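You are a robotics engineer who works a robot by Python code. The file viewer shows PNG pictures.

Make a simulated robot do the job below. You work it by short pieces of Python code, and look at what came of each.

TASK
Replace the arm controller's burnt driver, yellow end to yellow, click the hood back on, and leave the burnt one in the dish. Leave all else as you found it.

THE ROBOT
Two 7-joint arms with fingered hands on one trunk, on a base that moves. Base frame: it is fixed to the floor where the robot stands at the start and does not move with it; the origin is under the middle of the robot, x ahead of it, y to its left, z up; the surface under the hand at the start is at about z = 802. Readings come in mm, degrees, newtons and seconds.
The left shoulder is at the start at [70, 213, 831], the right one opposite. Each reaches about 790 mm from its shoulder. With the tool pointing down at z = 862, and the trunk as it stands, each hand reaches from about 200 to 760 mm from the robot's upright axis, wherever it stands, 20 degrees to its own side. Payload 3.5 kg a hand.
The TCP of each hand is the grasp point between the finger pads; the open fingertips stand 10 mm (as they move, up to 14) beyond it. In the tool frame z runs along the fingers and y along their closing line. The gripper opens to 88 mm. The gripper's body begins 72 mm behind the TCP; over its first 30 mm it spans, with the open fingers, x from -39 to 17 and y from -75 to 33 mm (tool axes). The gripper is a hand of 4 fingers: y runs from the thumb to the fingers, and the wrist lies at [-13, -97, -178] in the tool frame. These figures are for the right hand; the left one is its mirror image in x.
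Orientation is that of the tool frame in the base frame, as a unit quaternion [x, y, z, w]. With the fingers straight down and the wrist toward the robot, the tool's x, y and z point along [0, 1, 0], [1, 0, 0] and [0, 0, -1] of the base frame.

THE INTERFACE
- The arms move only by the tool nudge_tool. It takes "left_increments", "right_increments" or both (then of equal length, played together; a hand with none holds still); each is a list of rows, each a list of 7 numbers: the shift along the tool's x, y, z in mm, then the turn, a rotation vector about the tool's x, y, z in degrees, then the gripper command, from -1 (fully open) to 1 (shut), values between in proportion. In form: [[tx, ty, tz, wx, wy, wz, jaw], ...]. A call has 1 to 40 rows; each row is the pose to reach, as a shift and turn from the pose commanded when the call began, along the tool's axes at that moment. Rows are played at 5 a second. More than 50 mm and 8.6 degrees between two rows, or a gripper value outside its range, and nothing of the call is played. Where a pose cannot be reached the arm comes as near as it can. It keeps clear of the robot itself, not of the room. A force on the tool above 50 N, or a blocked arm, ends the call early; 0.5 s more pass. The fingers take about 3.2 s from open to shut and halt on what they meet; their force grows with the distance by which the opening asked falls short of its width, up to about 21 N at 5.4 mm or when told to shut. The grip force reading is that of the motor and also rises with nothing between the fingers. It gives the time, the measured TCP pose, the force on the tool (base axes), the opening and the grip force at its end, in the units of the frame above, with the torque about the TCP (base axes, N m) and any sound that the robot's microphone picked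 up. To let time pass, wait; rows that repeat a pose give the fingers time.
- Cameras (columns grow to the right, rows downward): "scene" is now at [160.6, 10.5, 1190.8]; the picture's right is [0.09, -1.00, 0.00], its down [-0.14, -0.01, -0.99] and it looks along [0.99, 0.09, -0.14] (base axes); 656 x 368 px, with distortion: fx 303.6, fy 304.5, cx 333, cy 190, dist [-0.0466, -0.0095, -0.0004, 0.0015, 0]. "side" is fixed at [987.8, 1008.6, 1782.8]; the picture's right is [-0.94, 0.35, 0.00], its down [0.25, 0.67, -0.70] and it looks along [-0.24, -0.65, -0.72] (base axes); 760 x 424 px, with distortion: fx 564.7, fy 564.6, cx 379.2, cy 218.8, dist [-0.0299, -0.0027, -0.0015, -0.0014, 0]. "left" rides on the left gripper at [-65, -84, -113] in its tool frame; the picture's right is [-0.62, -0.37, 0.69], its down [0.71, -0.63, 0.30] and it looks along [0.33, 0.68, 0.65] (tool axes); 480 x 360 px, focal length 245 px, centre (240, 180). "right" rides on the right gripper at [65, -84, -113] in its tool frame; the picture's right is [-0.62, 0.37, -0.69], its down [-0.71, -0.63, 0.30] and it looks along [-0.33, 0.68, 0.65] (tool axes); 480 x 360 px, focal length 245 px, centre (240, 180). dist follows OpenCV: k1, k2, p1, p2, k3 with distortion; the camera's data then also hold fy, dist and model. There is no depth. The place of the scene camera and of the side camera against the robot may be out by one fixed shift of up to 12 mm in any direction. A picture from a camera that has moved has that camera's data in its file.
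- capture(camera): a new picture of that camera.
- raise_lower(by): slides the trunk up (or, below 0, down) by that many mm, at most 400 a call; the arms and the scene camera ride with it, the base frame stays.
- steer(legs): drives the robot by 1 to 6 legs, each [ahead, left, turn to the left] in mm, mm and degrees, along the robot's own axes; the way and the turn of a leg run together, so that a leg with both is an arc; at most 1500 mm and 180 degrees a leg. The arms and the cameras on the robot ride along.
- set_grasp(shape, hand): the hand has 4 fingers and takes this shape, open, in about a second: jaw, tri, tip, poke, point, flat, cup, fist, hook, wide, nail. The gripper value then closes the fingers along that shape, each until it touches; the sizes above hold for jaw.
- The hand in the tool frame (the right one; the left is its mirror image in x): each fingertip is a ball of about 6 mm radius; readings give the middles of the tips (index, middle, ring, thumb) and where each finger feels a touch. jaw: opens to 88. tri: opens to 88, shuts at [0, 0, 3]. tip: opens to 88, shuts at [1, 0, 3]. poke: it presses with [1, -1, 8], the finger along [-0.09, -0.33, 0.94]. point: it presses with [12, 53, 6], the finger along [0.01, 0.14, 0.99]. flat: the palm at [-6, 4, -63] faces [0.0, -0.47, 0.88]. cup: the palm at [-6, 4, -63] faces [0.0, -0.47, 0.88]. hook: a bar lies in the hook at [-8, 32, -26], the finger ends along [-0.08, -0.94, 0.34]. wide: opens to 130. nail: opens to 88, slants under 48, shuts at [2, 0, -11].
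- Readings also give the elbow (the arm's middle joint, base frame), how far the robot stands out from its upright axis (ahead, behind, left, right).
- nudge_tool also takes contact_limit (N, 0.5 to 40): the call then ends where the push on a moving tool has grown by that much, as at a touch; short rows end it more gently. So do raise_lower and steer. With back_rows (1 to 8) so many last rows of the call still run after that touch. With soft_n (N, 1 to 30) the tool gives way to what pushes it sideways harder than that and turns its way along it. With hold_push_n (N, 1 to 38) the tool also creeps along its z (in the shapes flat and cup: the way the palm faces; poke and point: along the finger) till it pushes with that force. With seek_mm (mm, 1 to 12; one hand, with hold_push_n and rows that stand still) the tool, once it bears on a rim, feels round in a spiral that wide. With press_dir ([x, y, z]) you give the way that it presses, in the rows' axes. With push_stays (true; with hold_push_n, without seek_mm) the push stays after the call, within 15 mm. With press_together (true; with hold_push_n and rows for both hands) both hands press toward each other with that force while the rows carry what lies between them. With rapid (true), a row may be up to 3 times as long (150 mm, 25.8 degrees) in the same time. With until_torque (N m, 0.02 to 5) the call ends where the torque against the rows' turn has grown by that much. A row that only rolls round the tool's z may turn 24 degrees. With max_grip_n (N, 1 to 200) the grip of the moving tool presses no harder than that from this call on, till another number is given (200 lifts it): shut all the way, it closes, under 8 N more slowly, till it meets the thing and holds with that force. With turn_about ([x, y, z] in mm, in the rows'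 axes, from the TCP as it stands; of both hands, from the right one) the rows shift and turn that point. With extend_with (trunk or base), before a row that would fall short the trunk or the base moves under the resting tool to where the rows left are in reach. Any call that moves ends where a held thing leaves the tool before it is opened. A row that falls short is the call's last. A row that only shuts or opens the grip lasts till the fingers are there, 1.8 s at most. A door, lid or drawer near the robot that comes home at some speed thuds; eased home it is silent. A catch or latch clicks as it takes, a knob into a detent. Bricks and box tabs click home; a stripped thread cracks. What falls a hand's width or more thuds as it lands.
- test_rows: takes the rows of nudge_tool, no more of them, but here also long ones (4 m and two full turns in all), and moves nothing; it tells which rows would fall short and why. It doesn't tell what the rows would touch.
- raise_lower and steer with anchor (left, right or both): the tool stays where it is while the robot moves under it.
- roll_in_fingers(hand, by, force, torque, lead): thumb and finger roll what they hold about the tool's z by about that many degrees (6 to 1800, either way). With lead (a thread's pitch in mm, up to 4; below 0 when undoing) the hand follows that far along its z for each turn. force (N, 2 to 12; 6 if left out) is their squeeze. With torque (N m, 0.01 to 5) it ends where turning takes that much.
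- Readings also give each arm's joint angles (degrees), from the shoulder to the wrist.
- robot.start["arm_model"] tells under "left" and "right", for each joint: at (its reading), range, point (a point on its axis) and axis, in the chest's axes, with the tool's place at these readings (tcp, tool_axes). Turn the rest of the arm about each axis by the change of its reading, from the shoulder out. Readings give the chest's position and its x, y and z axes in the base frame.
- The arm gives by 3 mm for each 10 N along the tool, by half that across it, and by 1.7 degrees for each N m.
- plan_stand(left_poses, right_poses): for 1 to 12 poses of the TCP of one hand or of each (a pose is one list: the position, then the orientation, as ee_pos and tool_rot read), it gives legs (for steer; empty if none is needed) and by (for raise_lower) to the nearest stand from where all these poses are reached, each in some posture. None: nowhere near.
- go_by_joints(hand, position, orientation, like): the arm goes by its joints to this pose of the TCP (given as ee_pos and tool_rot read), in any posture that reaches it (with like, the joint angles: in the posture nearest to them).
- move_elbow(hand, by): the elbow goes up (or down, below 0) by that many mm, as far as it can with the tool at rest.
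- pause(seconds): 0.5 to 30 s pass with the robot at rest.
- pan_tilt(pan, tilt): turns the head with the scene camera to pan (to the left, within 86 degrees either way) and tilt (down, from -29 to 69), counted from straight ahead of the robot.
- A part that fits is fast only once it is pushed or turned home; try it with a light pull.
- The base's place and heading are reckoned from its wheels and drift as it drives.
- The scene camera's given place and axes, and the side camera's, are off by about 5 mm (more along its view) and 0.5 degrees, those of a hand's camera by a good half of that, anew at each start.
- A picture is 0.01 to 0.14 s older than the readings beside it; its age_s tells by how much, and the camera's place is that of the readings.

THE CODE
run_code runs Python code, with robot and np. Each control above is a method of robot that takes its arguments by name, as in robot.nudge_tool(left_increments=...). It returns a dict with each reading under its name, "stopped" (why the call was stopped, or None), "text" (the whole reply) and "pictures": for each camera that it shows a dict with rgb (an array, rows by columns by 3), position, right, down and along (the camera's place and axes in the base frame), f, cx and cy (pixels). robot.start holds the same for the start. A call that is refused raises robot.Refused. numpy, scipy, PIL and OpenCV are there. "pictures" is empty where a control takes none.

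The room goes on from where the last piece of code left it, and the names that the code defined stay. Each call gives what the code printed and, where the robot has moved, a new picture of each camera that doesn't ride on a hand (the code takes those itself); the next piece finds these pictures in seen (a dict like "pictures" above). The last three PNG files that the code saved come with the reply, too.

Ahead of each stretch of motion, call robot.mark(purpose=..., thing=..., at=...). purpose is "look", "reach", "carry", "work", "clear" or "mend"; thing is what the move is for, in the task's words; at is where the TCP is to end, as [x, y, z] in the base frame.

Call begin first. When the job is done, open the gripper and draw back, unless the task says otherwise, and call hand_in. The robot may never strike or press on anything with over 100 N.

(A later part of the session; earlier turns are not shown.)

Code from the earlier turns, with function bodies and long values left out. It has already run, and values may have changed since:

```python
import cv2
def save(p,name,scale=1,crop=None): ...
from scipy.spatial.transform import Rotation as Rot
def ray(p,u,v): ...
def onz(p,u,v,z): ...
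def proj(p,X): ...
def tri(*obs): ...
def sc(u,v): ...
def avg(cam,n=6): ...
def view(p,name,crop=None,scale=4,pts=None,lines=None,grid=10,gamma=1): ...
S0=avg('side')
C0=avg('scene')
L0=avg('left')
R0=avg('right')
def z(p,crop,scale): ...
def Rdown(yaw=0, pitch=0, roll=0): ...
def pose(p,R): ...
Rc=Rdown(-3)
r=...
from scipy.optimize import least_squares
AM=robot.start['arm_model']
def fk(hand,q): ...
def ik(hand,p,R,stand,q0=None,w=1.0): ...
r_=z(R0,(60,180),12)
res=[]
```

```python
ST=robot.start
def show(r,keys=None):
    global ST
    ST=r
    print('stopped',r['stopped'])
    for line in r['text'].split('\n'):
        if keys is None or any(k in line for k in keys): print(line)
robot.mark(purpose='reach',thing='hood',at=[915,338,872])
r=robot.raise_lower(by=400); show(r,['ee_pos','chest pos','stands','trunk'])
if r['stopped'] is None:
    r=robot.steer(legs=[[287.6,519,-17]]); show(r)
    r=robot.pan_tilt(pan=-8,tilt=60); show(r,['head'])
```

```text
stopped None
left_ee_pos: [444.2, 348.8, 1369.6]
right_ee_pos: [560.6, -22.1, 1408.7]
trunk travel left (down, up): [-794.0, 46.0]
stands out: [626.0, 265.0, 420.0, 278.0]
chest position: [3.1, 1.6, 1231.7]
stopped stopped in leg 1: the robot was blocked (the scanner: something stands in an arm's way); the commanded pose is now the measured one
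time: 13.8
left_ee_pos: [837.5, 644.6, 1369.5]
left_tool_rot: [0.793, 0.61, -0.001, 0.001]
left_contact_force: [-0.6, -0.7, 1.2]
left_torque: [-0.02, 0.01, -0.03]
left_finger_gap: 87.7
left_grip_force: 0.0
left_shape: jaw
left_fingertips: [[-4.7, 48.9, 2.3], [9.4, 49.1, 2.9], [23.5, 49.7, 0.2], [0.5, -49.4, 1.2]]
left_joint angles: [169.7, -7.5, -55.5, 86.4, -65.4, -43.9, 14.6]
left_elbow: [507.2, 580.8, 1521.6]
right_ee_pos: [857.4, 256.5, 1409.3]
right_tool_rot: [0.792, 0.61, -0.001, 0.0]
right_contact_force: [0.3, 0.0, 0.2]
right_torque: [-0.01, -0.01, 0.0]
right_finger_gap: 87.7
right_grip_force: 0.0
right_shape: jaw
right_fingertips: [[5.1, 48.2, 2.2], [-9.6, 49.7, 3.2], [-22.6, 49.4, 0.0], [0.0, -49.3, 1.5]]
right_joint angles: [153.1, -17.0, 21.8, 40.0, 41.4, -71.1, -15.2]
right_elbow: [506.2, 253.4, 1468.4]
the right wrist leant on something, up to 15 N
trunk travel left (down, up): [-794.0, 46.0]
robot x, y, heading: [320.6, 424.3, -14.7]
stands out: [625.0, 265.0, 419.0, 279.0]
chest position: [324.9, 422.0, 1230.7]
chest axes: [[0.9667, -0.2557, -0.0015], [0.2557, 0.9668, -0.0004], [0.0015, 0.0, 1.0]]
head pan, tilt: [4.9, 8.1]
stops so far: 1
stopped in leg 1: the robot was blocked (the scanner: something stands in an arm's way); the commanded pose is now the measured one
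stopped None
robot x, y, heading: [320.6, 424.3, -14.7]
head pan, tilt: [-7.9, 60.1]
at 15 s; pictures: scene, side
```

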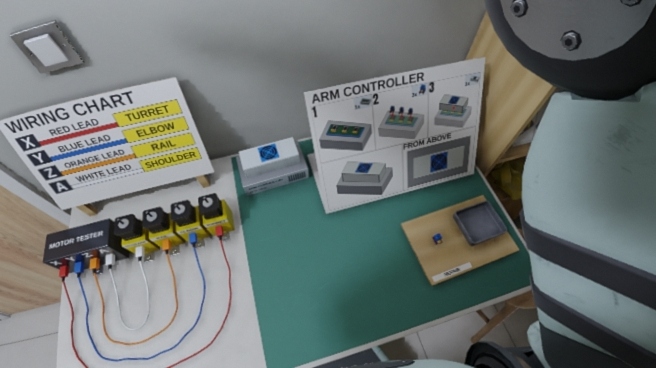

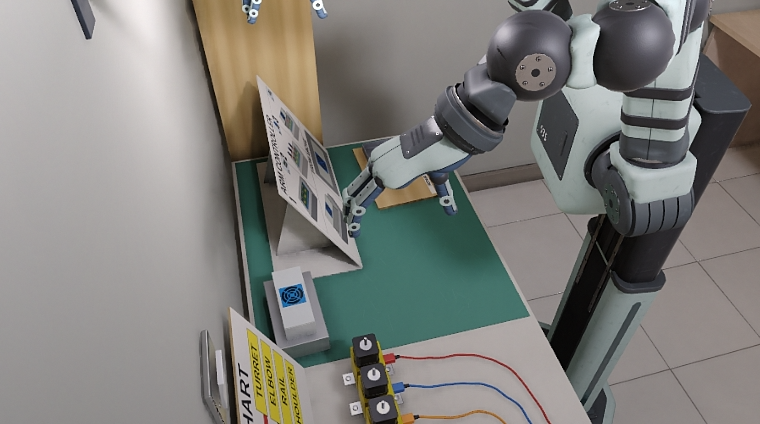

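```python
C1=avg('scene');S1=avg('side');L1=avg('left');R1=avg('right')
robot.mark(purpose='look',thing='what the right wrist touched',at=[857,256,1409])
r=robot.pan_tilt(pan=0,tilt=0); show(r,['head','force'])
C2=avg('scene',3); print(C2['position'])
view(C2,'c.png',None,2,grid=50);view(L1,'l.png',None,2,grid=50);view(R1,'r.png',None,2,grid=50)
```

```text
stopped None
left_contact_force: [0.2, -0.3, 0.2]
left_grip_force: 0.2
right_contact_force: [0.3, -0.4, 0.1]
right_grip_force: 0.0
robot x, y, heading: [320.6, 424.3, -14.7]
head pan, tilt: [0.0, 0.1]
[ 474.5  382.4 1605.6]
at 17 s; pictures: scene, side, c.png, l.png, r.png
```

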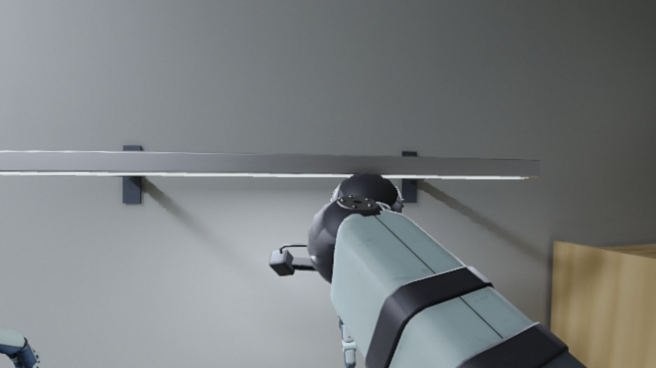

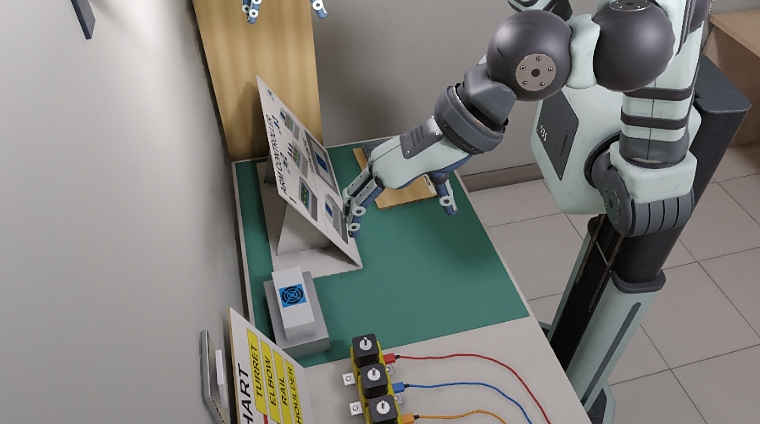

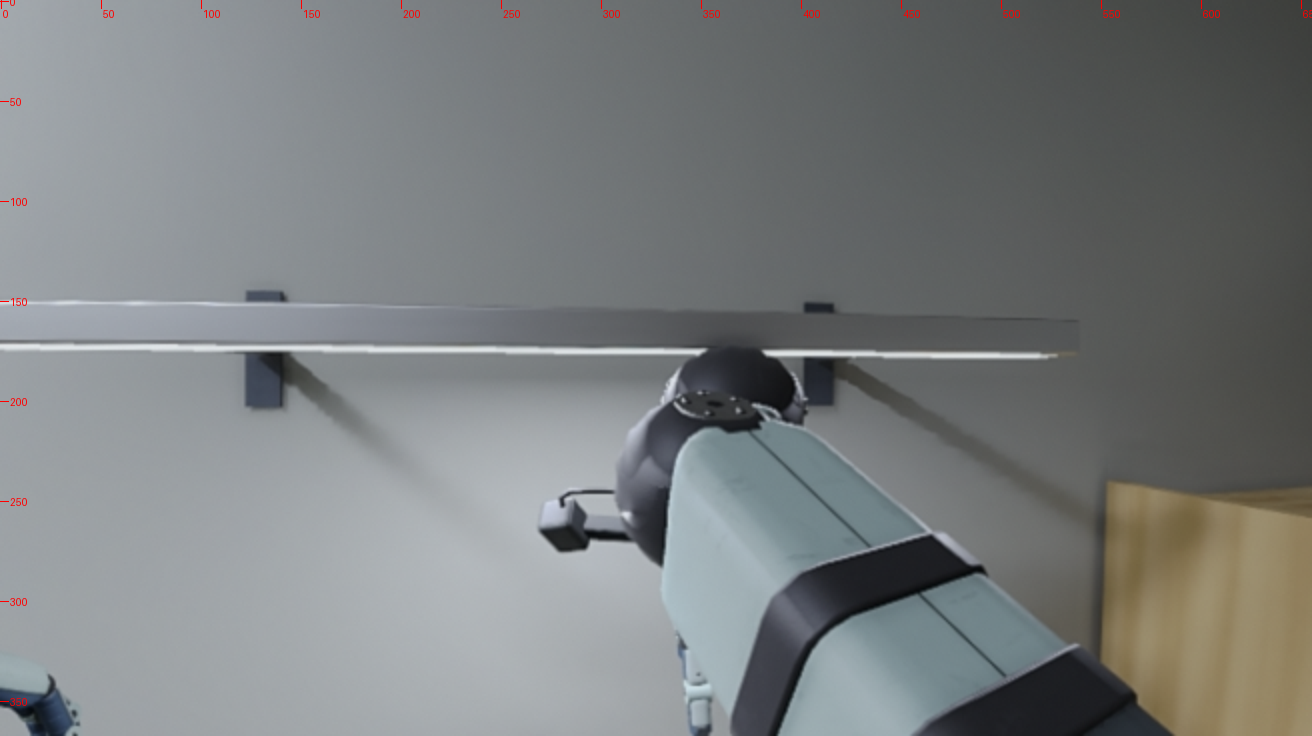

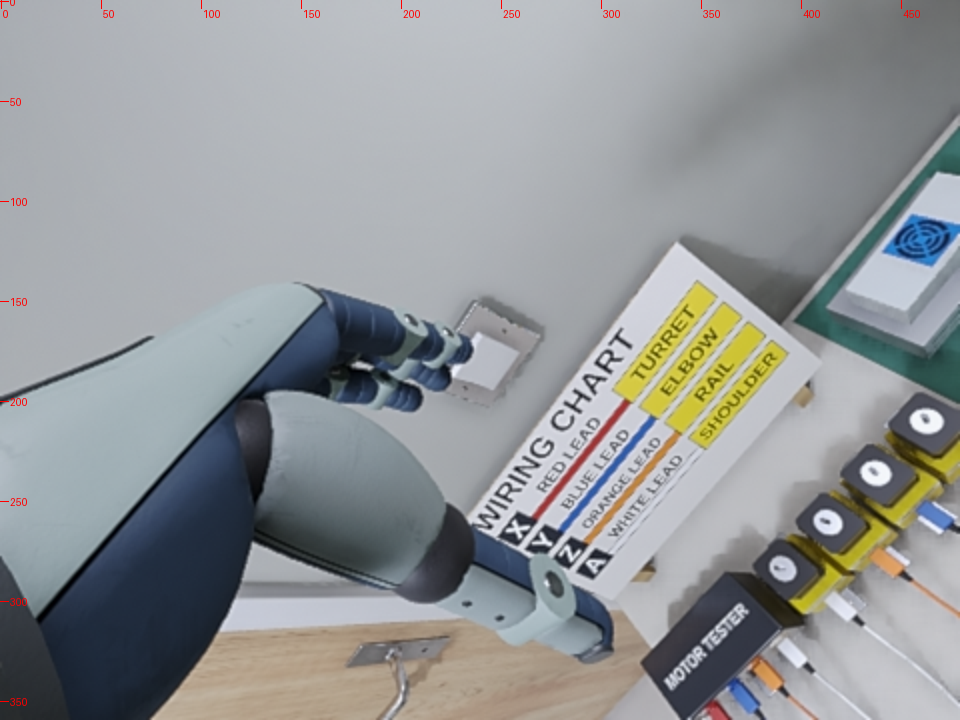

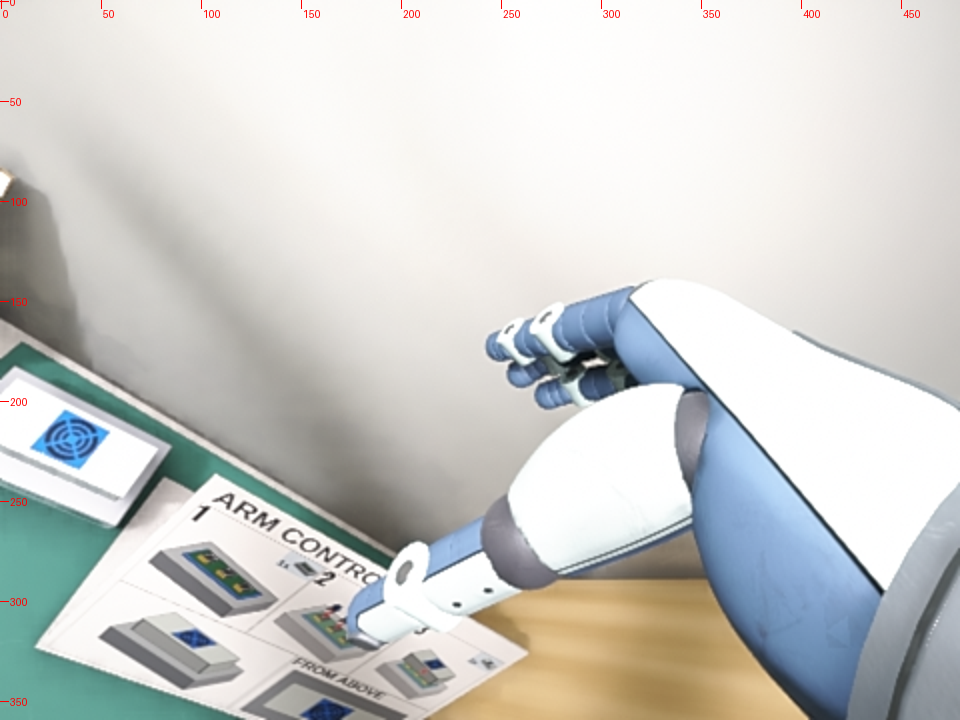

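```python
view(C1,'c.png',(225,120,325,205),10);view(L1,'l.png',(390,70,480,190),8);view(R1,'r.png',(0,170,110,275),8)
st=(321.5,423,-14.8,400)
for h,p in [('left',[915,338,872]),('left',[915,338,960]),('left',[760,560,1030]),('right',[915,291,872]),('right',[917,378,872]),('right',[577,28,828]),('right',[577,28,900]),('right',[565,-100,835]),('right',[700,200,920]),('right',[640,100,880]),('right',[710,170,970])]:
    q,e,pts=ik(h,p,Rc,st); print('  ',h,p,q.round(0),round(e,1),'elbow',pts[3].round(0))
```

```text
left [915, 338, 872] [105. -10.  24.  77.  33.   9.  16.] 0.0 elbow [ 703.  476. 1283.]
   left [915, 338, 960] [119.  -8.  27.  86.  35.   2.  16.] 0.0 elbow [ 687.  490. 1352.]
   left [760, 560, 1030] [154.  25.  13. 144.  33.  24.   7.] 11.7 elbow [ 611.  689. 1464.]
   right [915, 291, 872] [ 94.  -5.  47.  63.  35.  12. -26.] 0.0 elbow [ 630.  169. 1232.]
   right [917, 378, 872] [ 86. -16.  59.  48.  45.  15. -32.] 0.0 elbow [ 628.  232. 1198.]
   right [577, 28, 828] [116.  68.  -1. 125. -16.  31. -87.] 0.0 elbow [ 371.  -95. 1252.]
   right [577, 28, 900] [ 97.  97.  54. 135.  30.  30. -85.] 0.0 elbow [ 247.  -84. 1212.]
   right [565, -100, 835] [  94.   96.   46.  106.   15.    6. -101.] 0.0 elbow [ 251.  -85. 1210.]
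   right [700, 200, 920] [119.  18.  32. 130.  31.  41.  -9.] 0.0 elbow [ 568.   58. 1349.]
   right [640, 100, 880] [108.  62.  32. 132.  17.  44. -62.] 0.0 elbow [ 417.  -86. 1254.]
   right [710, 170, 970] [123.  34.  42. 131.  41.  32. -18.] 0.0 elbow [ 515.   -3. 1353.]
at 17 s; pictures: c.png, l.png, r.png
```

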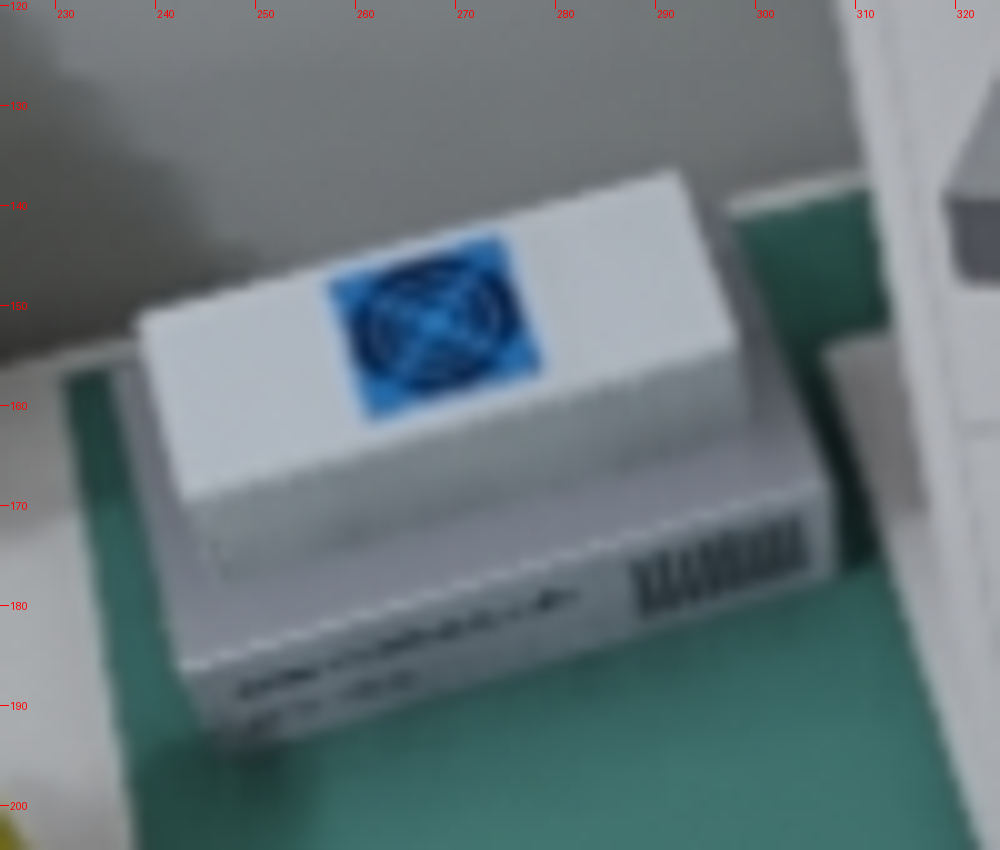

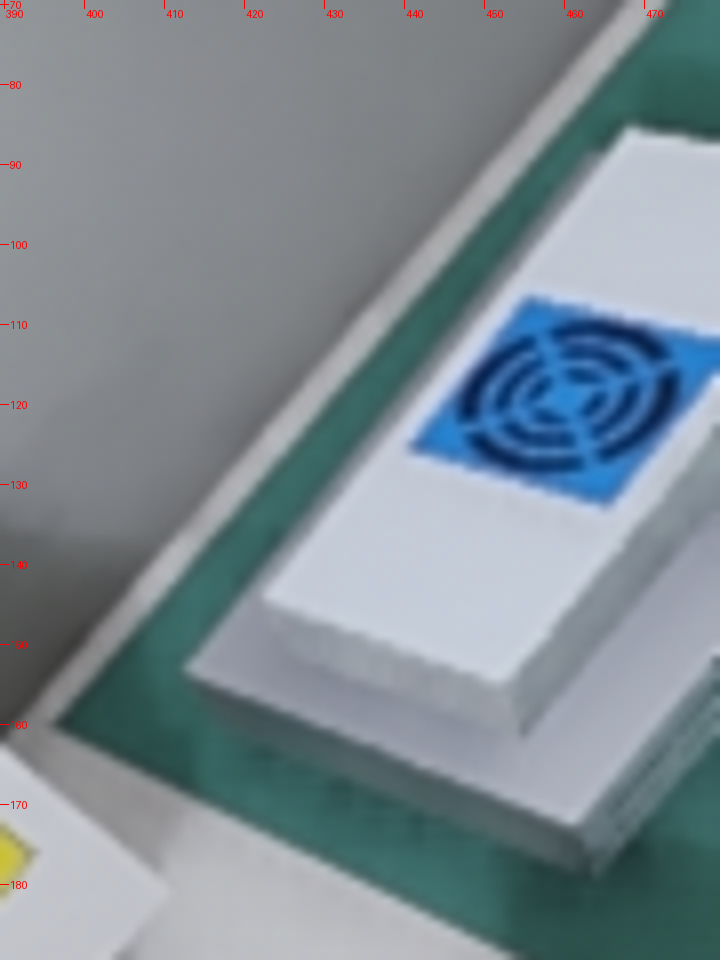

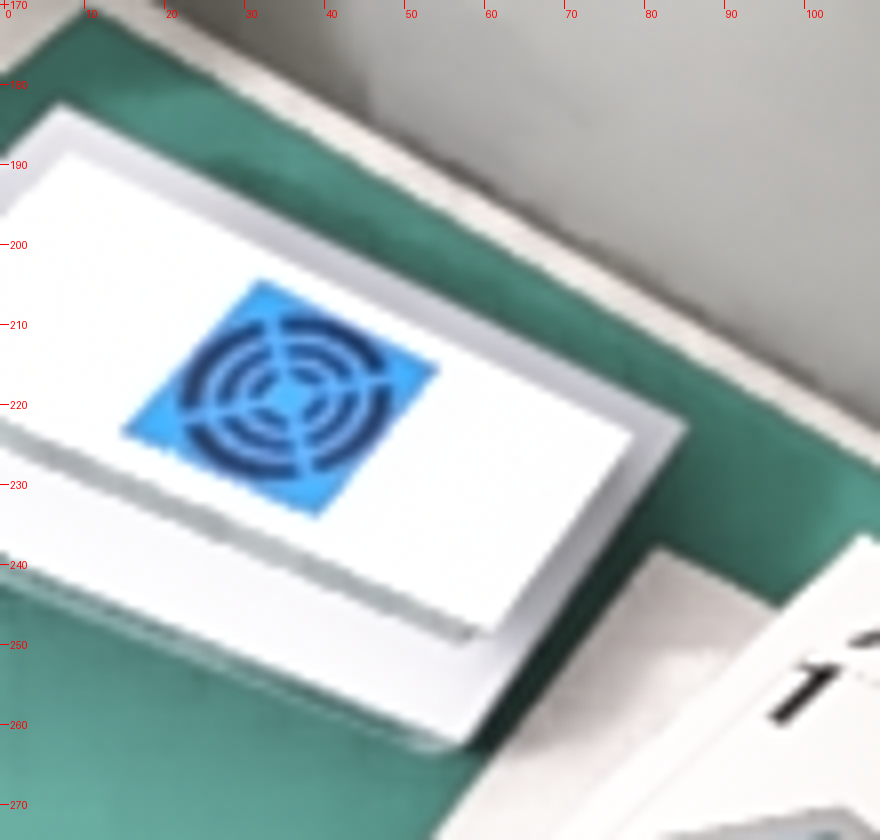

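```python
c=z(C1,(225,120),10);l=z(L1,(390,70),8);r_=z(R1,(0,170),8)
Q=dict(h_fl=tri(c(135,318),l(262,598),r_(70,150)),h_fr=tri(c(678,168),l(630,127),r_(634,435)),h_nl=tri(c(183,503),l(505,683)),h_nr=tri(c(740,342),r_(490,635)),
 fan=tri(c(435,325),l(567,398),r_(288,398)),b_nl=tri(c(180,665),l(577,826)),b_fl=tri(l(183,668),r_(60,102)),b_nr=tri(c(830,480),r_(464,742)))
for k,v in Q.items(): print(k,v)
print('card tl',tri((C1,304,91),(R1,107.3,236.3)),'card bl',tri((C1,326,213),(R1,17.5,324)))
print('card tr',tri((C1,486,58),(R1,264,326)))
print('chart tr',tri((C1,176,77),(L1,339,120)),'chart br',tri((C1,214,172),(L1,410,181)))
from scipy.spatial.transform import Slerp
from scipy.interpolate import PchipInterpolator
def cur(hand,st=None):
    st=st or ST
    return np.array(st[hand+'_ee_pos'],float),Rot.from_quat(st[hand+'_tool_rot']).as_matrix()
def rows_from(hand,poses,jaw):
    p0,R0_=cur(hand); out=[]
    jaw=np.broadcast_to(jaw,(len(poses),))
    for (p,R),j in zip(poses,jaw):
        out.append([float(a) for a in np.r_[R0_.T@(np.array(p)-p0),Rot.from_matrix(R0_.T@R).as_rotvec(degrees=True),j]])
    return out
def path(hand,wps,n,ease=True):
    p0,R0_=cur(hand)
    ps=np.array([p0]+[np.array(w[0],float) for w in wps]); Rs=[R0_]
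    for w in wps: Rs.append(Rs[-1] if w[1] is None else w[1])
    d=np.linalg.norm(np.diff(ps,axis=0),axis=1)+1e-3
    s=np.r_[0,np.cumsum(d)]; s/=s[-1]
    t=np.arange(1,n+1)/n
    if ease: t=0.35*t+0.65*(1-np.cos(np.pi*t))/2
    t=np.clip(t,0,1)
    P_=PchipInterpolator(s,ps)(t); R_=Slerp(s,Rot.from_matrix(Rs))(t).as_matrix()
    return list(zip(P_,R_))
lp=path('left',[([830,520,1180],Rdown(-8)),([900,352,1000],Rc),([915,338,925],Rc)],24)
rp=path('right',[([760,190,1200],Rdown(-8)),([705,165,970],Rc)],24)
lr=rows_from('left',lp,-1);rr=rows_from('right',rp,-1)
print(robot.test_rows(left_increments=lr,right_increments=rr)['text'])
```

```text
h_fl (array([964.17, 414.79, 887.78]), [7.9, 3.4, 5.3])
h_fr (array([955.55, 273.42, 889.45]), [6.6, 2.9, 4.4])
h_nl (array([899.18, 421.15, 897.15]), [4.6, 4.6])
h_nr (array([900.82, 276.87, 879.65]), [5.2, 5.2])
fan (array([930.69, 345.57, 889.96]), [7.4, 3.1, 4.9])
b_nl (array([879.28, 437.15, 860.1 ]), [3.4, 3.4])
b_fl (array([987.9 , 423.62, 843.62]), [1.2, 1.2])
b_nr (array([880.97, 263.16, 836.63]), [5.2, 5.2])
card tl (array([ 913.26,  244.01, 1062.01]), [3.2, 3.2]) card bl (array([758.91, 260.03, 793.4 ]), [6.0, 6.0])
card tr (array([ 868.34, -190.06, 1052.81]), [2.9, 2.9])
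chart tr (array([1028.33,  480.76, 1091.97]), [3.0, 3.0]) chart br (array([945.4 , 493.06, 864.93]), [4.5, 4.5])
left hand would fall short: row 6, 7, 8, 9, 10, 11, 12, 13, 14, 15, 16, 17, 18, 19, 20, 21, 22, 23, 24 (row 6: the arm would meet the robot's body; short by 23.0 mm and 1.0 degrees; another posture of the arm reaches the last pose; with extend_with the robot looks for a place from which the rows are in reach)
left fingertips at the last pose, as now bent (base frame): [[963.0, 331.0, 924.0], [964.0, 345.0, 923.0], [965.0, 359.0, 926.0], [864.0, 341.0, 925.0]]
right fingertips at the last pose, as now bent (base frame): [[753.0, 167.0, 967.0], [754.0, 153.0, 966.0], [753.0, 139.0, 969.0], [654.0, 167.0, 968.0]]
at 17 s; pictures: scene, side
```

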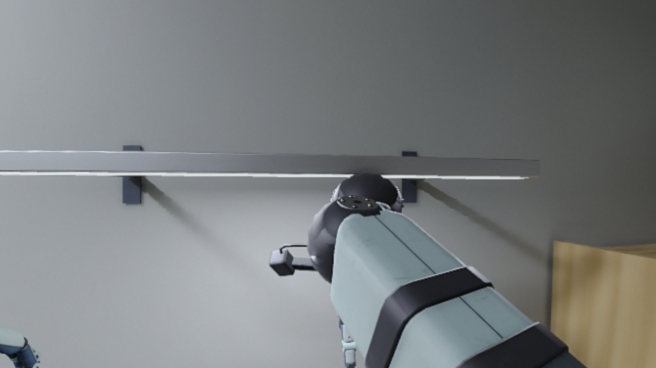

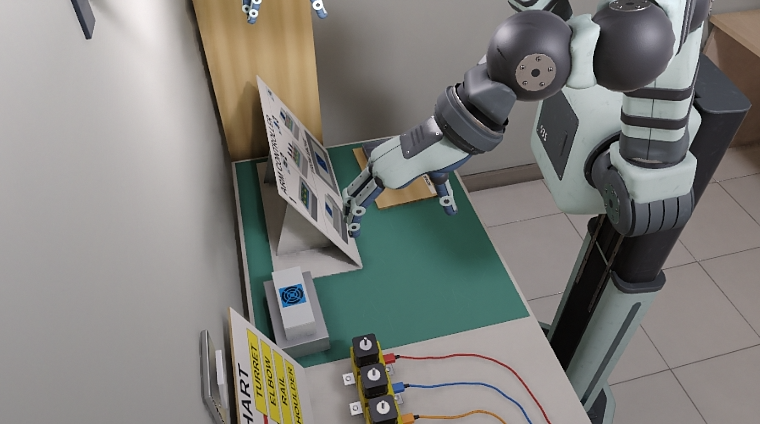

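```python
print('fan LR',tri(l(567,398),r_(288,398)))
for a in [l(262,598),l(630,127),l(505,683),l(567,398),r_(70,150),r_(634,435),r_(490,635),r_(288,398)]: print(onz(*a,889))
Rc=Rdown(-3.3)
for wps in [[([860,640,1230],Rdown(-12)),([900,480,1080],Rdown(-6)),([924,365,990],Rc),([927,350,925],Rc)],
            [([890,600,1280],Rdown(-12)),([915,450,1110],Rdown(-6)),([924,365,990],Rc),([927,350,925],Rc)],
            [([830,670,1200],Rdown(-15)),([870,520,1060],Rdown(-10)),([924,365,990],Rc),([927,350,925],Rc)]]:
    lr=rows_from('left',path('left',wps,26),-1)
    print(robot.test_rows(left_increments=lr)['text'])
```

```text
fan LR (array([932.55, 340.99, 886.46]), [1.3, 1.3])
[962.78 411.84 889.  ]
[955.13 270.04 889.  ]
[904.61 414.75 889.  ]
[930.45 341.95 889.  ]
[966.64 410.16 889.  ]
[958.12 269.6  889.  ]
[898.87 272.64 889.  ]
[933.25 341.26 889.  ]
left hand would fall short: row 11 (row 11: the arm would meet the robot's body; short by 20.0 mm and 1.0 degrees; another posture of the arm reaches the last pose; with extend_with the robot looks for a place from which the rows are in reach)
left fingertips at the last pose, as now bent (base frame): [[975.0, 343.0, 924.0], [976.0, 357.0, 923.0], [977.0, 371.0, 926.0], [876.0, 354.0, 925.0]]
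left hand would fall short: row 10 (row 10: the arm would meet the robot's body; short by 28.0 mm and 1.0 degrees; another posture of the arm reaches the last pose; with extend_with the robot looks for a place from which the rows are in reach)
left fingertips at the last pose, as now bent (base frame): [[975.0, 343.0, 924.0], [976.0, 357.0, 923.0], [977.0, 371.0, 926.0], [876.0, 354.0, 925.0]]
every row is in reach
left fingertips at the last pose, as now bent (base frame): [[975.0, 343.0, 924.0], [976.0, 357.0, 923.0], [977.0, 371.0, 926.0], [876.0, 354.0, 925.0]]
at 17 s; pictures: scene, side
```

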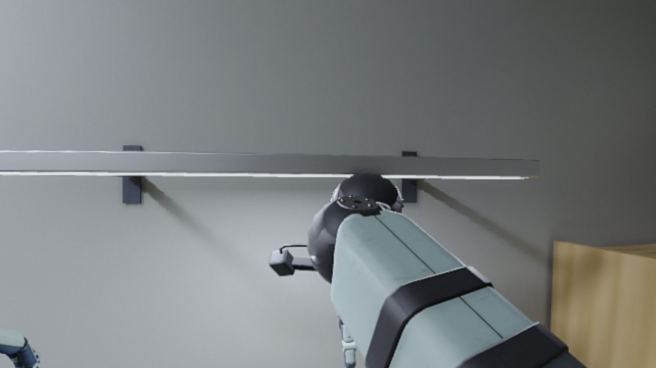

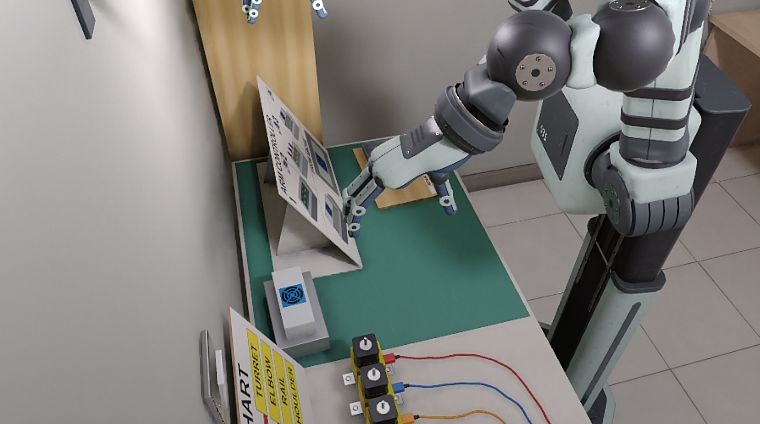

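```python
KEYS=['ee_pos','tool_rot','contact_force','torque','gap','grip_force','joint','elbow','sound','lean','touch','chest pos','mean','short','click']
lp=path('left',[([830,670,1200],Rdown(-15)),([870,520,1060],Rdown(-10)),([926,368,990],Rc),([930,350,918],Rc)],26)
rp=path('right',[([770,200,1220],Rdown(-9)),([715,170,970],Rc)],26)
lr=rows_from('left',lp,-1);rr=rows_from('right',rp,-1)
t=robot.test_rows(left_increments=lr,right_increments=rr)['text'];print(t)
if 'every row' in t:
    robot.mark(purpose='reach',thing='hood',at=[930,348,874])
    robot.pan_tilt(pan=-8,tilt=60)
    r=robot.nudge_tool(left_increments=lr,right_increments=rr); show(r)
    L2=avg('left');R2=avg('right')
    view(L2,'l.png',None,2.5,grid=20);view(R2,'r.png',None,2.5,grid=20)
```

```text
every row is in reach
left fingertips at the last pose, as now bent (base frame): [[978.0, 343.0, 917.0], [979.0, 357.0, 916.0], [980.0, 371.0, 919.0], [879.0, 354.0, 918.0]]
right fingertips at the last pose, as now bent (base frame): [[763.0, 171.0, 967.0], [763.0, 157.0, 966.0], [763.0, 143.0, 969.0], [664.0, 172.0, 968.0]]
stopped None
time: 25.2
left_ee_pos: [928.6, 350.6, 918.1]
left_tool_rot: [0.729, 0.685, 0.0, -0.001]
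left_contact_force: [0.7, 0.1, -0.4]
left_torque: [-0.03, 0.01, -0.01]
left_finger_gap: 87.7
left_grip_force: 0.0
left_shape: jaw
left_fingertips: [[-4.7, 48.9, 2.3], [9.4, 49.1, 2.9], [23.5, 49.7, 0.2], [0.5, -49.4, 1.2]]
left_joint angles: [115.4, -11.9, 17.2, 83.7, 26.0, 3.7, 19.5]
left_elbow: [686.8, 472.5, 1328.0]
right_ee_pos: [714.7, 169.3, 970.2]
right_tool_rot: [0.729, 0.684, -0.002, -0.001]
right_contact_force: [0.1, -1.4, 0.0]
right_torque: [0.0, 0.01, 0.01]
right_finger_gap: 87.7
right_grip_force: 0.0
right_shape: jaw
right_fingertips: [[5.1, 48.2, 2.2], [-9.6, 49.7, 3.2], [-22.6, 49.4, 0.0], [0.0, -49.3, 1.5]]
right_joint angles: [131.2, 23.6, 29.5, 131.5, 29.4, 30.3, -12.9]
right_elbow: [524.5, 40.1, 1393.6]
left joints allow a turn about the tool's z of: [110.0, -40.0]
right joints allow a turn about the tool's z of: [220.0, -190.0]
the right wrist leant on something, up to 6 N
trunk travel left (down, up): [-794.0, 46.0]
robot x, y, heading: [320.6, 424.3, -14.7]
stands out: [668.0, 265.0, 275.0, 390.0]
chest position: [324.9, 421.0, 1230.3]
chest axes: [[0.9667, -0.2557, -0.0035], [0.2557, 0.9668, 0.0007], [0.0032, -0.0015, 1.0]]
head pan, tilt: [-8.1, 60.0]
stops so far: 1
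at 25 s; pictures: scene, side, l.png, r.png
```

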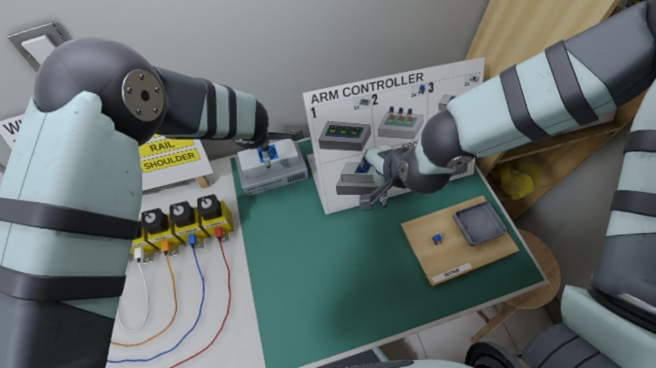

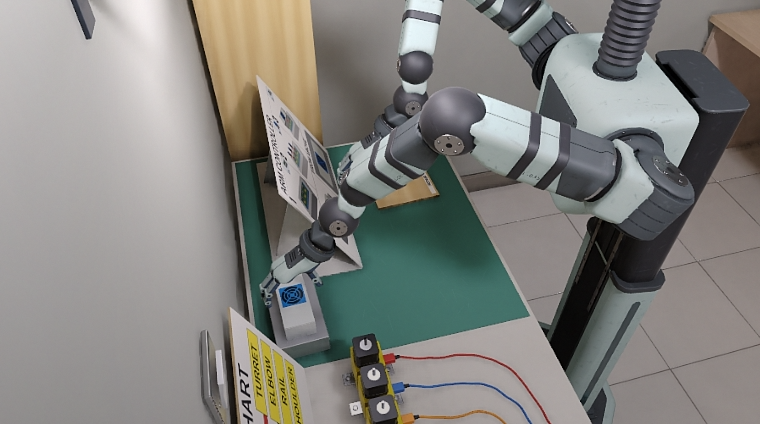

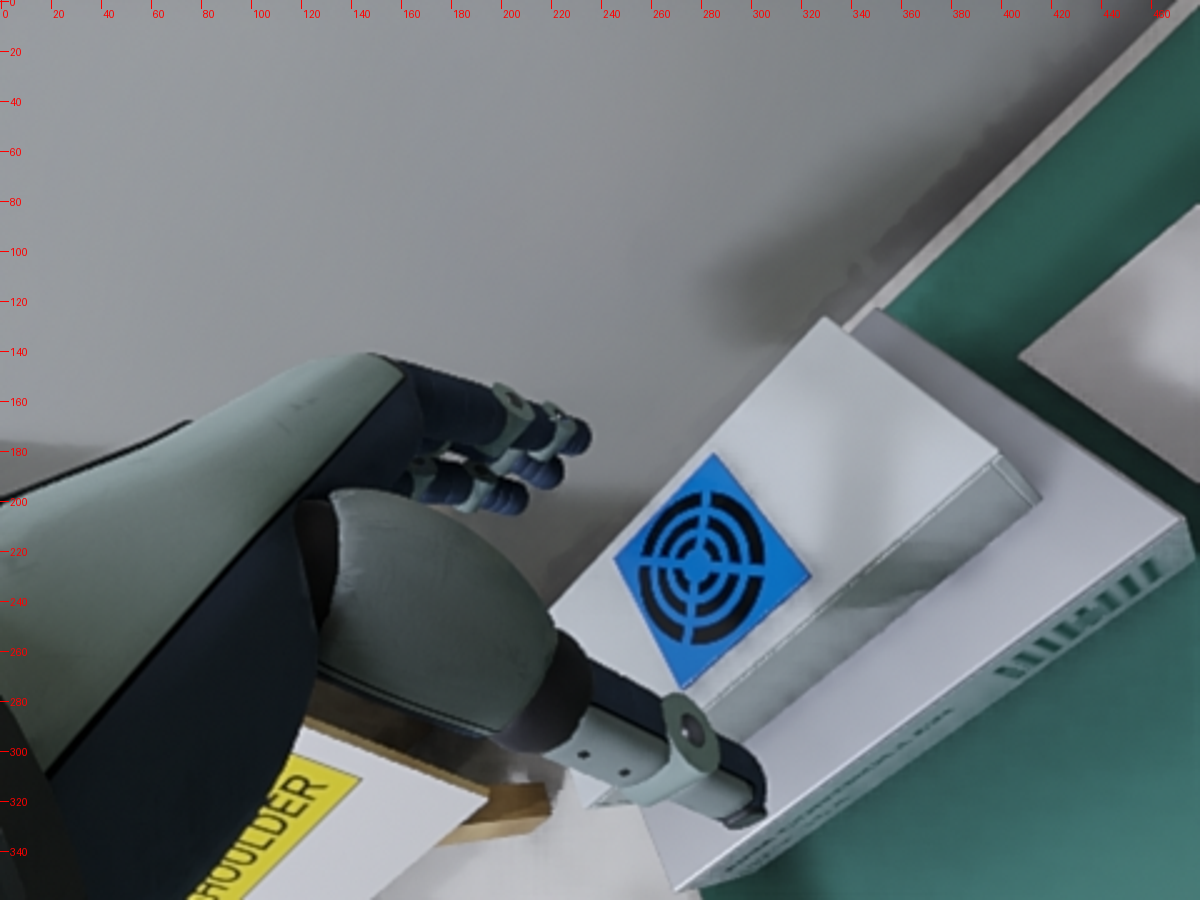

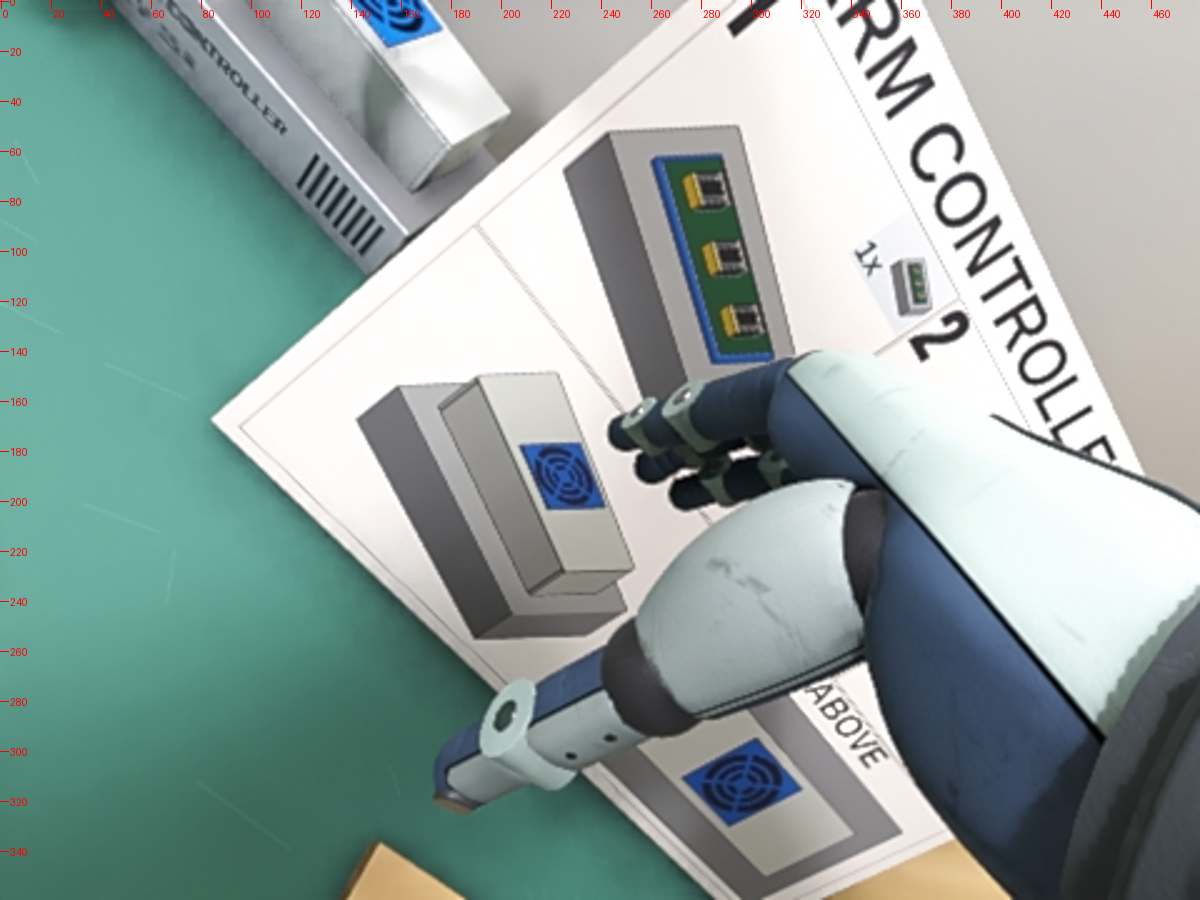

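```python
l=z(L2,(0,0),2.5);r_=z(R2,(0,0),2.5)
Q=dict(h_fr=tri(l(825,316),r_(511,112)),h_nr=tri(l(1000,452),r_(449,149)),h_nr_bot=tri(l(1043,498),r_(416,192)),fan_fr=tri(l(714,453),r_(442,32)),fan_nr=tri(l(811,576),r_(390,46)))
for k,v in Q.items(): print(k,v)
for zz in (886,889):
  print(zz)
  for n,a in dict(h_fr=l(825,316),h_nr=l(1000,452),h_nl=l(587,808),h_f=l(549,609),f1=l(714,453),f2=l(811,576),f3=l(682,688),f4=l(614,559)).items(): print(n,onz(*a,zz))
for n,a in dict(b_fr=l(877,307),b_nr=l(1186,517),b_nl=l(677,890)).items(): print(n,onz(*a,847))
print('card base corner',onz(*l(1018,357),803),'card bl',onz(*r_(211,419),803))
print(L2['position'])
C3=avg('scene');S3=avg('side')
view(C3,'c.png',(225,90,345,205),8);view(S3,'s.png',(240,170,380,370),5)
```

```text
h_fr (array([952.06, 272.55, 893.54]), [1.8, 1.8])
h_nr (array([895.74, 275.85, 889.8 ]), [1.6, 1.6])
h_nr_bot (array([893.43, 275.29, 858.66]), [2.4, 2.4])
fan_fr (array([949.68, 319.59, 893.44]), [1.9, 1.9])
fan_nr (array([901.36, 320.9 , 898.42]), [2.0, 2.0])
886
h_fr [957.13 273.31 886.  ]
h_nr [896.66 277.04 886.  ]
h_nl [905.35 421.64 886.  ]
h_f [965.61 404.36 886.  ]
f1 [955.25 323.18 886.  ]
f2 [906.87 325.99 886.  ]
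f3 [910.35 373.95 886.  ]
f4 [957.99 371.62 886.  ]
889
h_fr [954.7  273.66 889.  ]
h_nr [895.48 277.32 889.  ]
h_nl [903.99 418.93 889.  ]
h_f [963.   402.01 889.  ]
f1 [952.85 322.5  889.  ]
f2 [905.48 325.26 889.  ]
f3 [908.89 372.23 889.  ]
f4 [955.55 369.94 889.  ]
b_fr [974.32 257.36 847.  ]
b_nr [873.63 262.74 847.  ]
b_nl [884.  434.7 847. ]
card base corner [948.17 240.5  803.  ] card bl [762.18 259.04 803.  ]
[ 839.6  290.5 1031.1]
at 25 s; pictures: c.png, s.png
```

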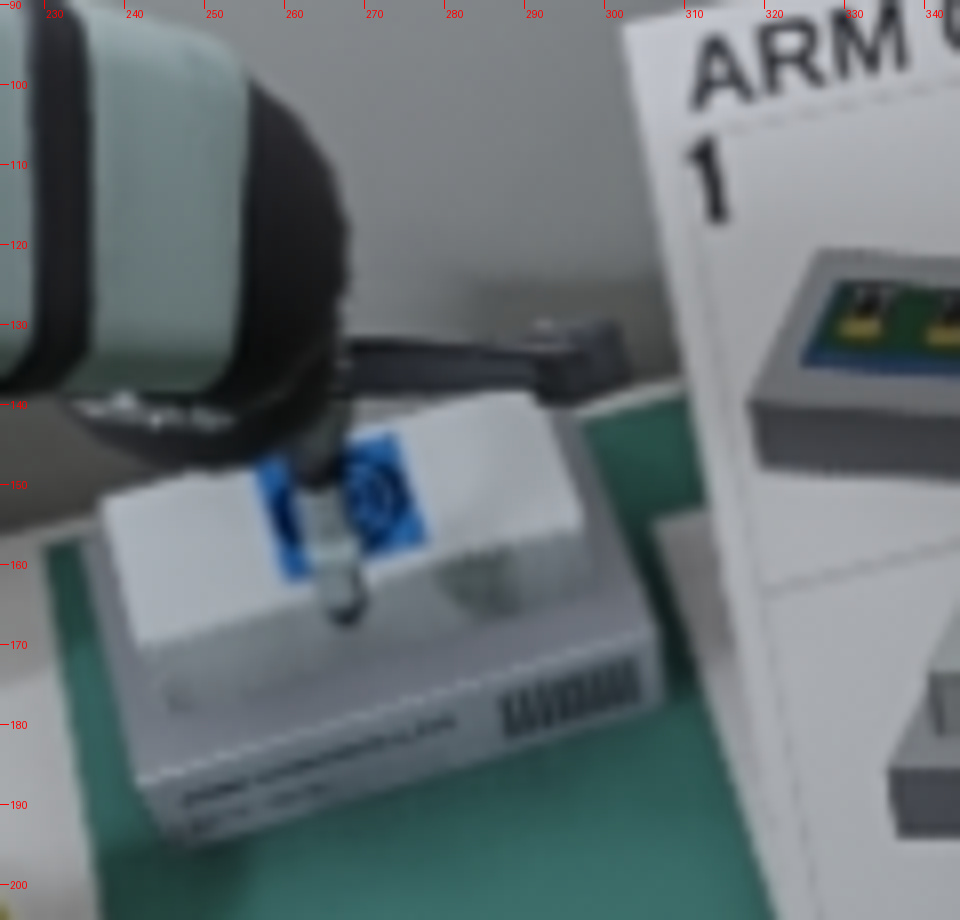

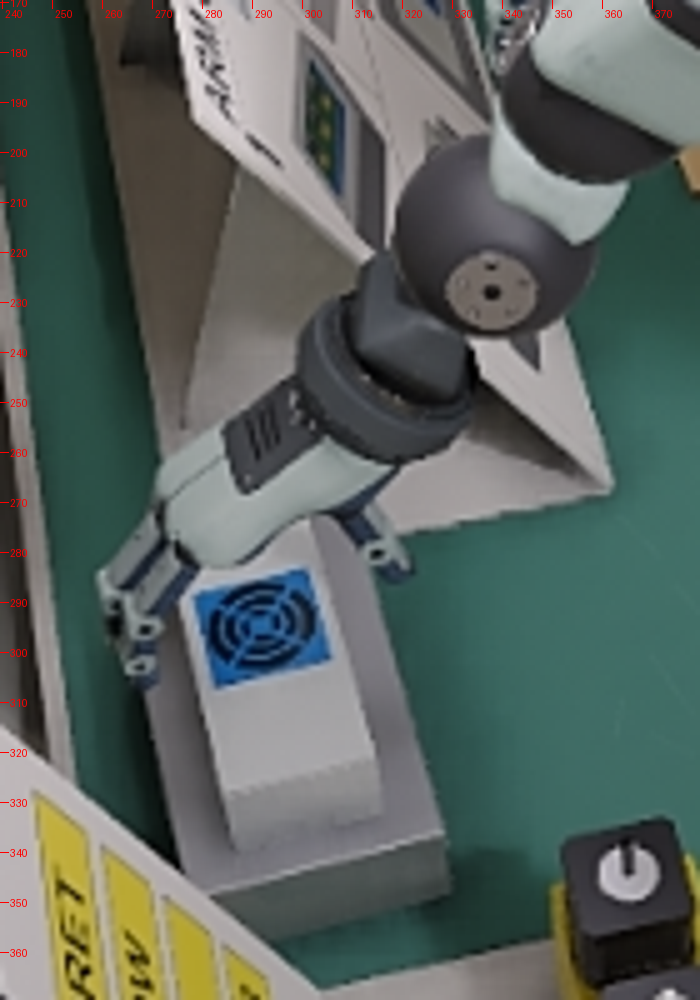

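```python
Rc=Rdown(-3.5)
robot.mark(purpose='reach',thing='hood',at=[929.5,346,876])
r=robot.set_grasp(shape='tri',hand='left'); show(r,['left_f','left_ee'])
def jaw(w): return 1-2*w/88.
lp=path('left',[([929.5,346,876],Rc)],7)
r=robot.nudge_tool(left_increments=rows_from('left',lp,np.linspace(-1,jaw(74),7)),contact_limit=6); show(r,['left','sound'])
L3=avg('left');view(L3,'l.png',None,2.5,grid=20)
R3=avg('right');view(R3,'r.png',(60,0,260,120),5,grid=20)
```

```text
stopped None
left_ee_pos: [928.7, 350.7, 918.0]
left_finger_gap: 86.2
left_fingertips: [[-7.4, 48.8, 1.7], [6.8, 50.1, 2.9], [21.0, -7.1, -41.0], [0.5, -49.4, 1.2]]
stopped None
left_ee_pos: [931.4, 345.0, 877.9]
left_tool_rot: [0.728, 0.685, 0.001, -0.001]
left_contact_force: [2.9, -0.7, 1.5]
left_torque: [0.03, 0.03, 0.03]
left_finger_gap: 71.2
left_grip_force: 0.1
left_shape: tri
left_fingertips: [[-7.3, 39.0, 4.3], [7.1, 35.2, 2.8], [21.6, -5.5, -48.2], [-0.4, -33.3, 4.5]]
left_touch: [[-6.8, 29.9, -12.6], [6.4, 30.1, 4.1], -, [0.1, -27.9, 4.1]]
left_joint angles: [107.7, -12.1, 17.2, 77.6, 27.2, 5.9, 18.1]
left_elbow: [699.1, 470.3, 1296.0]
left joints allow a turn about the tool's z of: [100.0, -40.0]
trunk travel left (down, up): [-794.0, 46.0]
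at 28 s; pictures: scene, side, l.png, r.png
```

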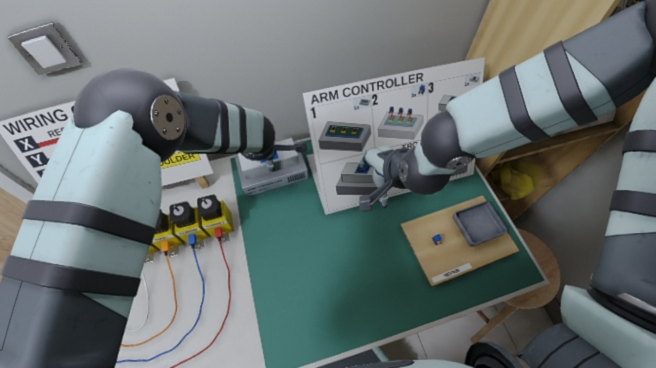

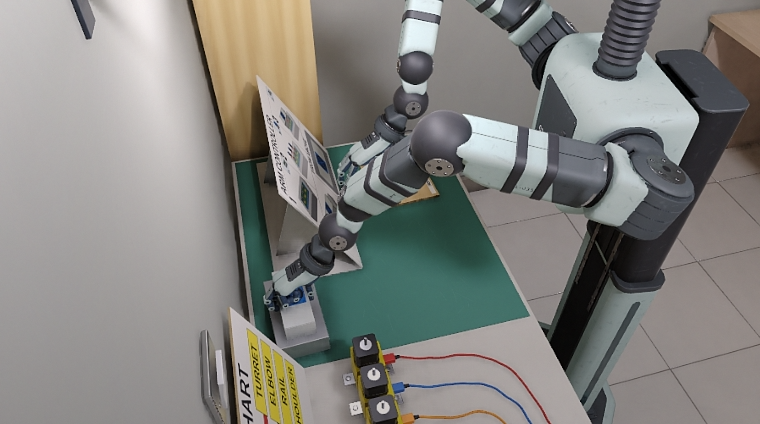

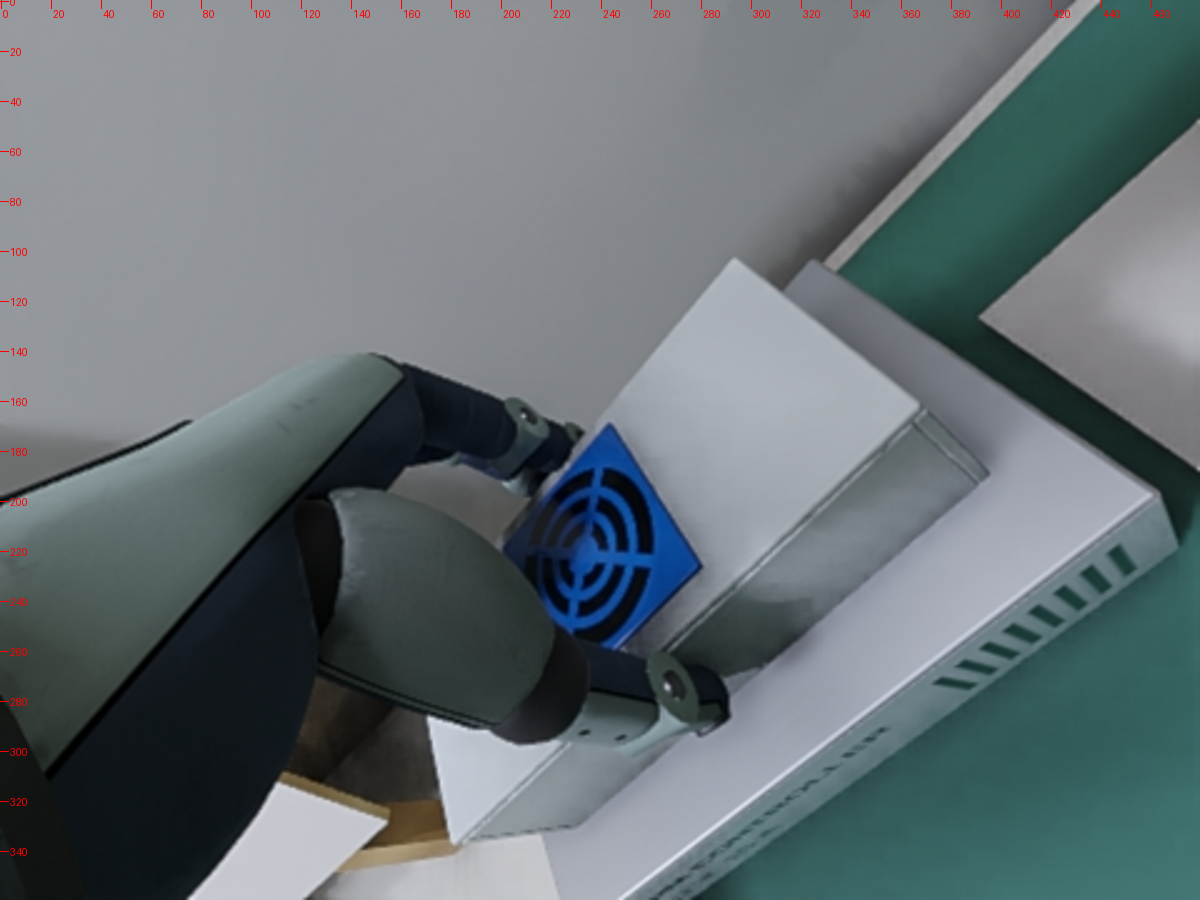

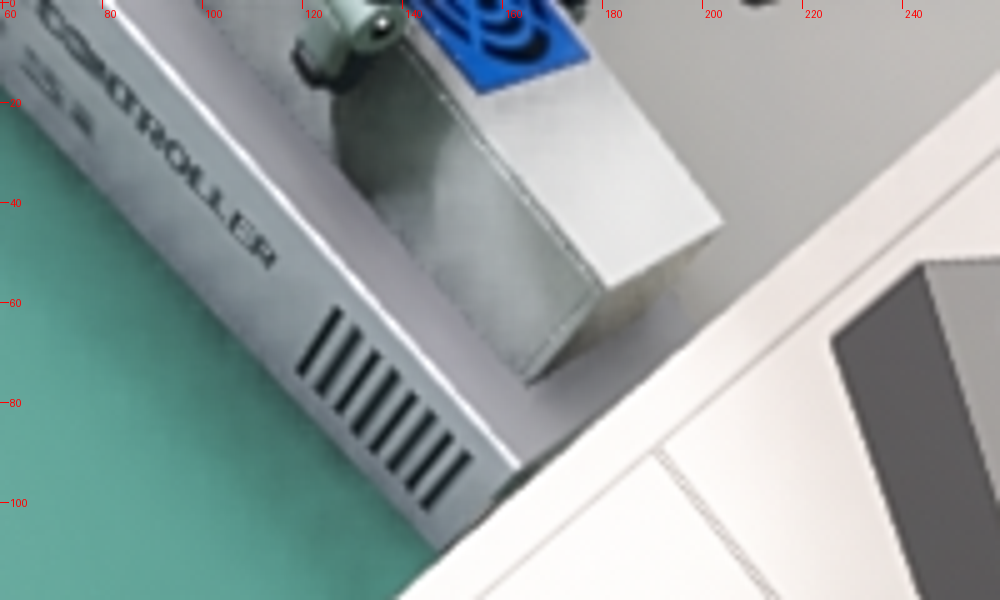

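```python
robot.mark(purpose='reach',thing='hood',at=[931,345,878])
r=robot.nudge_tool(left_increments=[[0,0,0,0,0,0,1]]*3,max_grip_n=18); show(r,['left','sound'])
L4=avg('left');R4=avg('right');HOOD_ST=r
view(L4,'l.png',None,2.5,grid=20)
```

```text
stopped None
left_ee_pos: [930.8, 345.8, 876.9]
left_tool_rot: [0.728, 0.685, -0.001, -0.002]
left_contact_force: [0.9, -0.5, 0.0]
left_mean force: [0.87, 0.29, -0.01]
left_torque: [0.02, 0.02, -0.04]
left_finger_gap: 61.6
left_grip_force: 18.4
left_shape: tri
left_fingertips: [[-6.4, 35.0, 5.1], [7.2, 33.8, 3.1], [20.9, -4.9, -52.7], [0.4, -31.3, 3.3]]
left_touch: [[-7.4, 31.7, 4.7], [7.5, 30.7, 3.1], -, [0.1, -27.6, 2.8]]
left_joint angles: [107.6, -12.1, 17.2, 77.6, 27.1, 5.9, 18.0]
left_elbow: [696.8, 470.3, 1290.6]
left joints allow a turn about the tool's z of: [100.0, -40.0]
trunk travel left (down, up): [-794.0, 46.0]
at 30 s; pictures: scene, side, l.png
```

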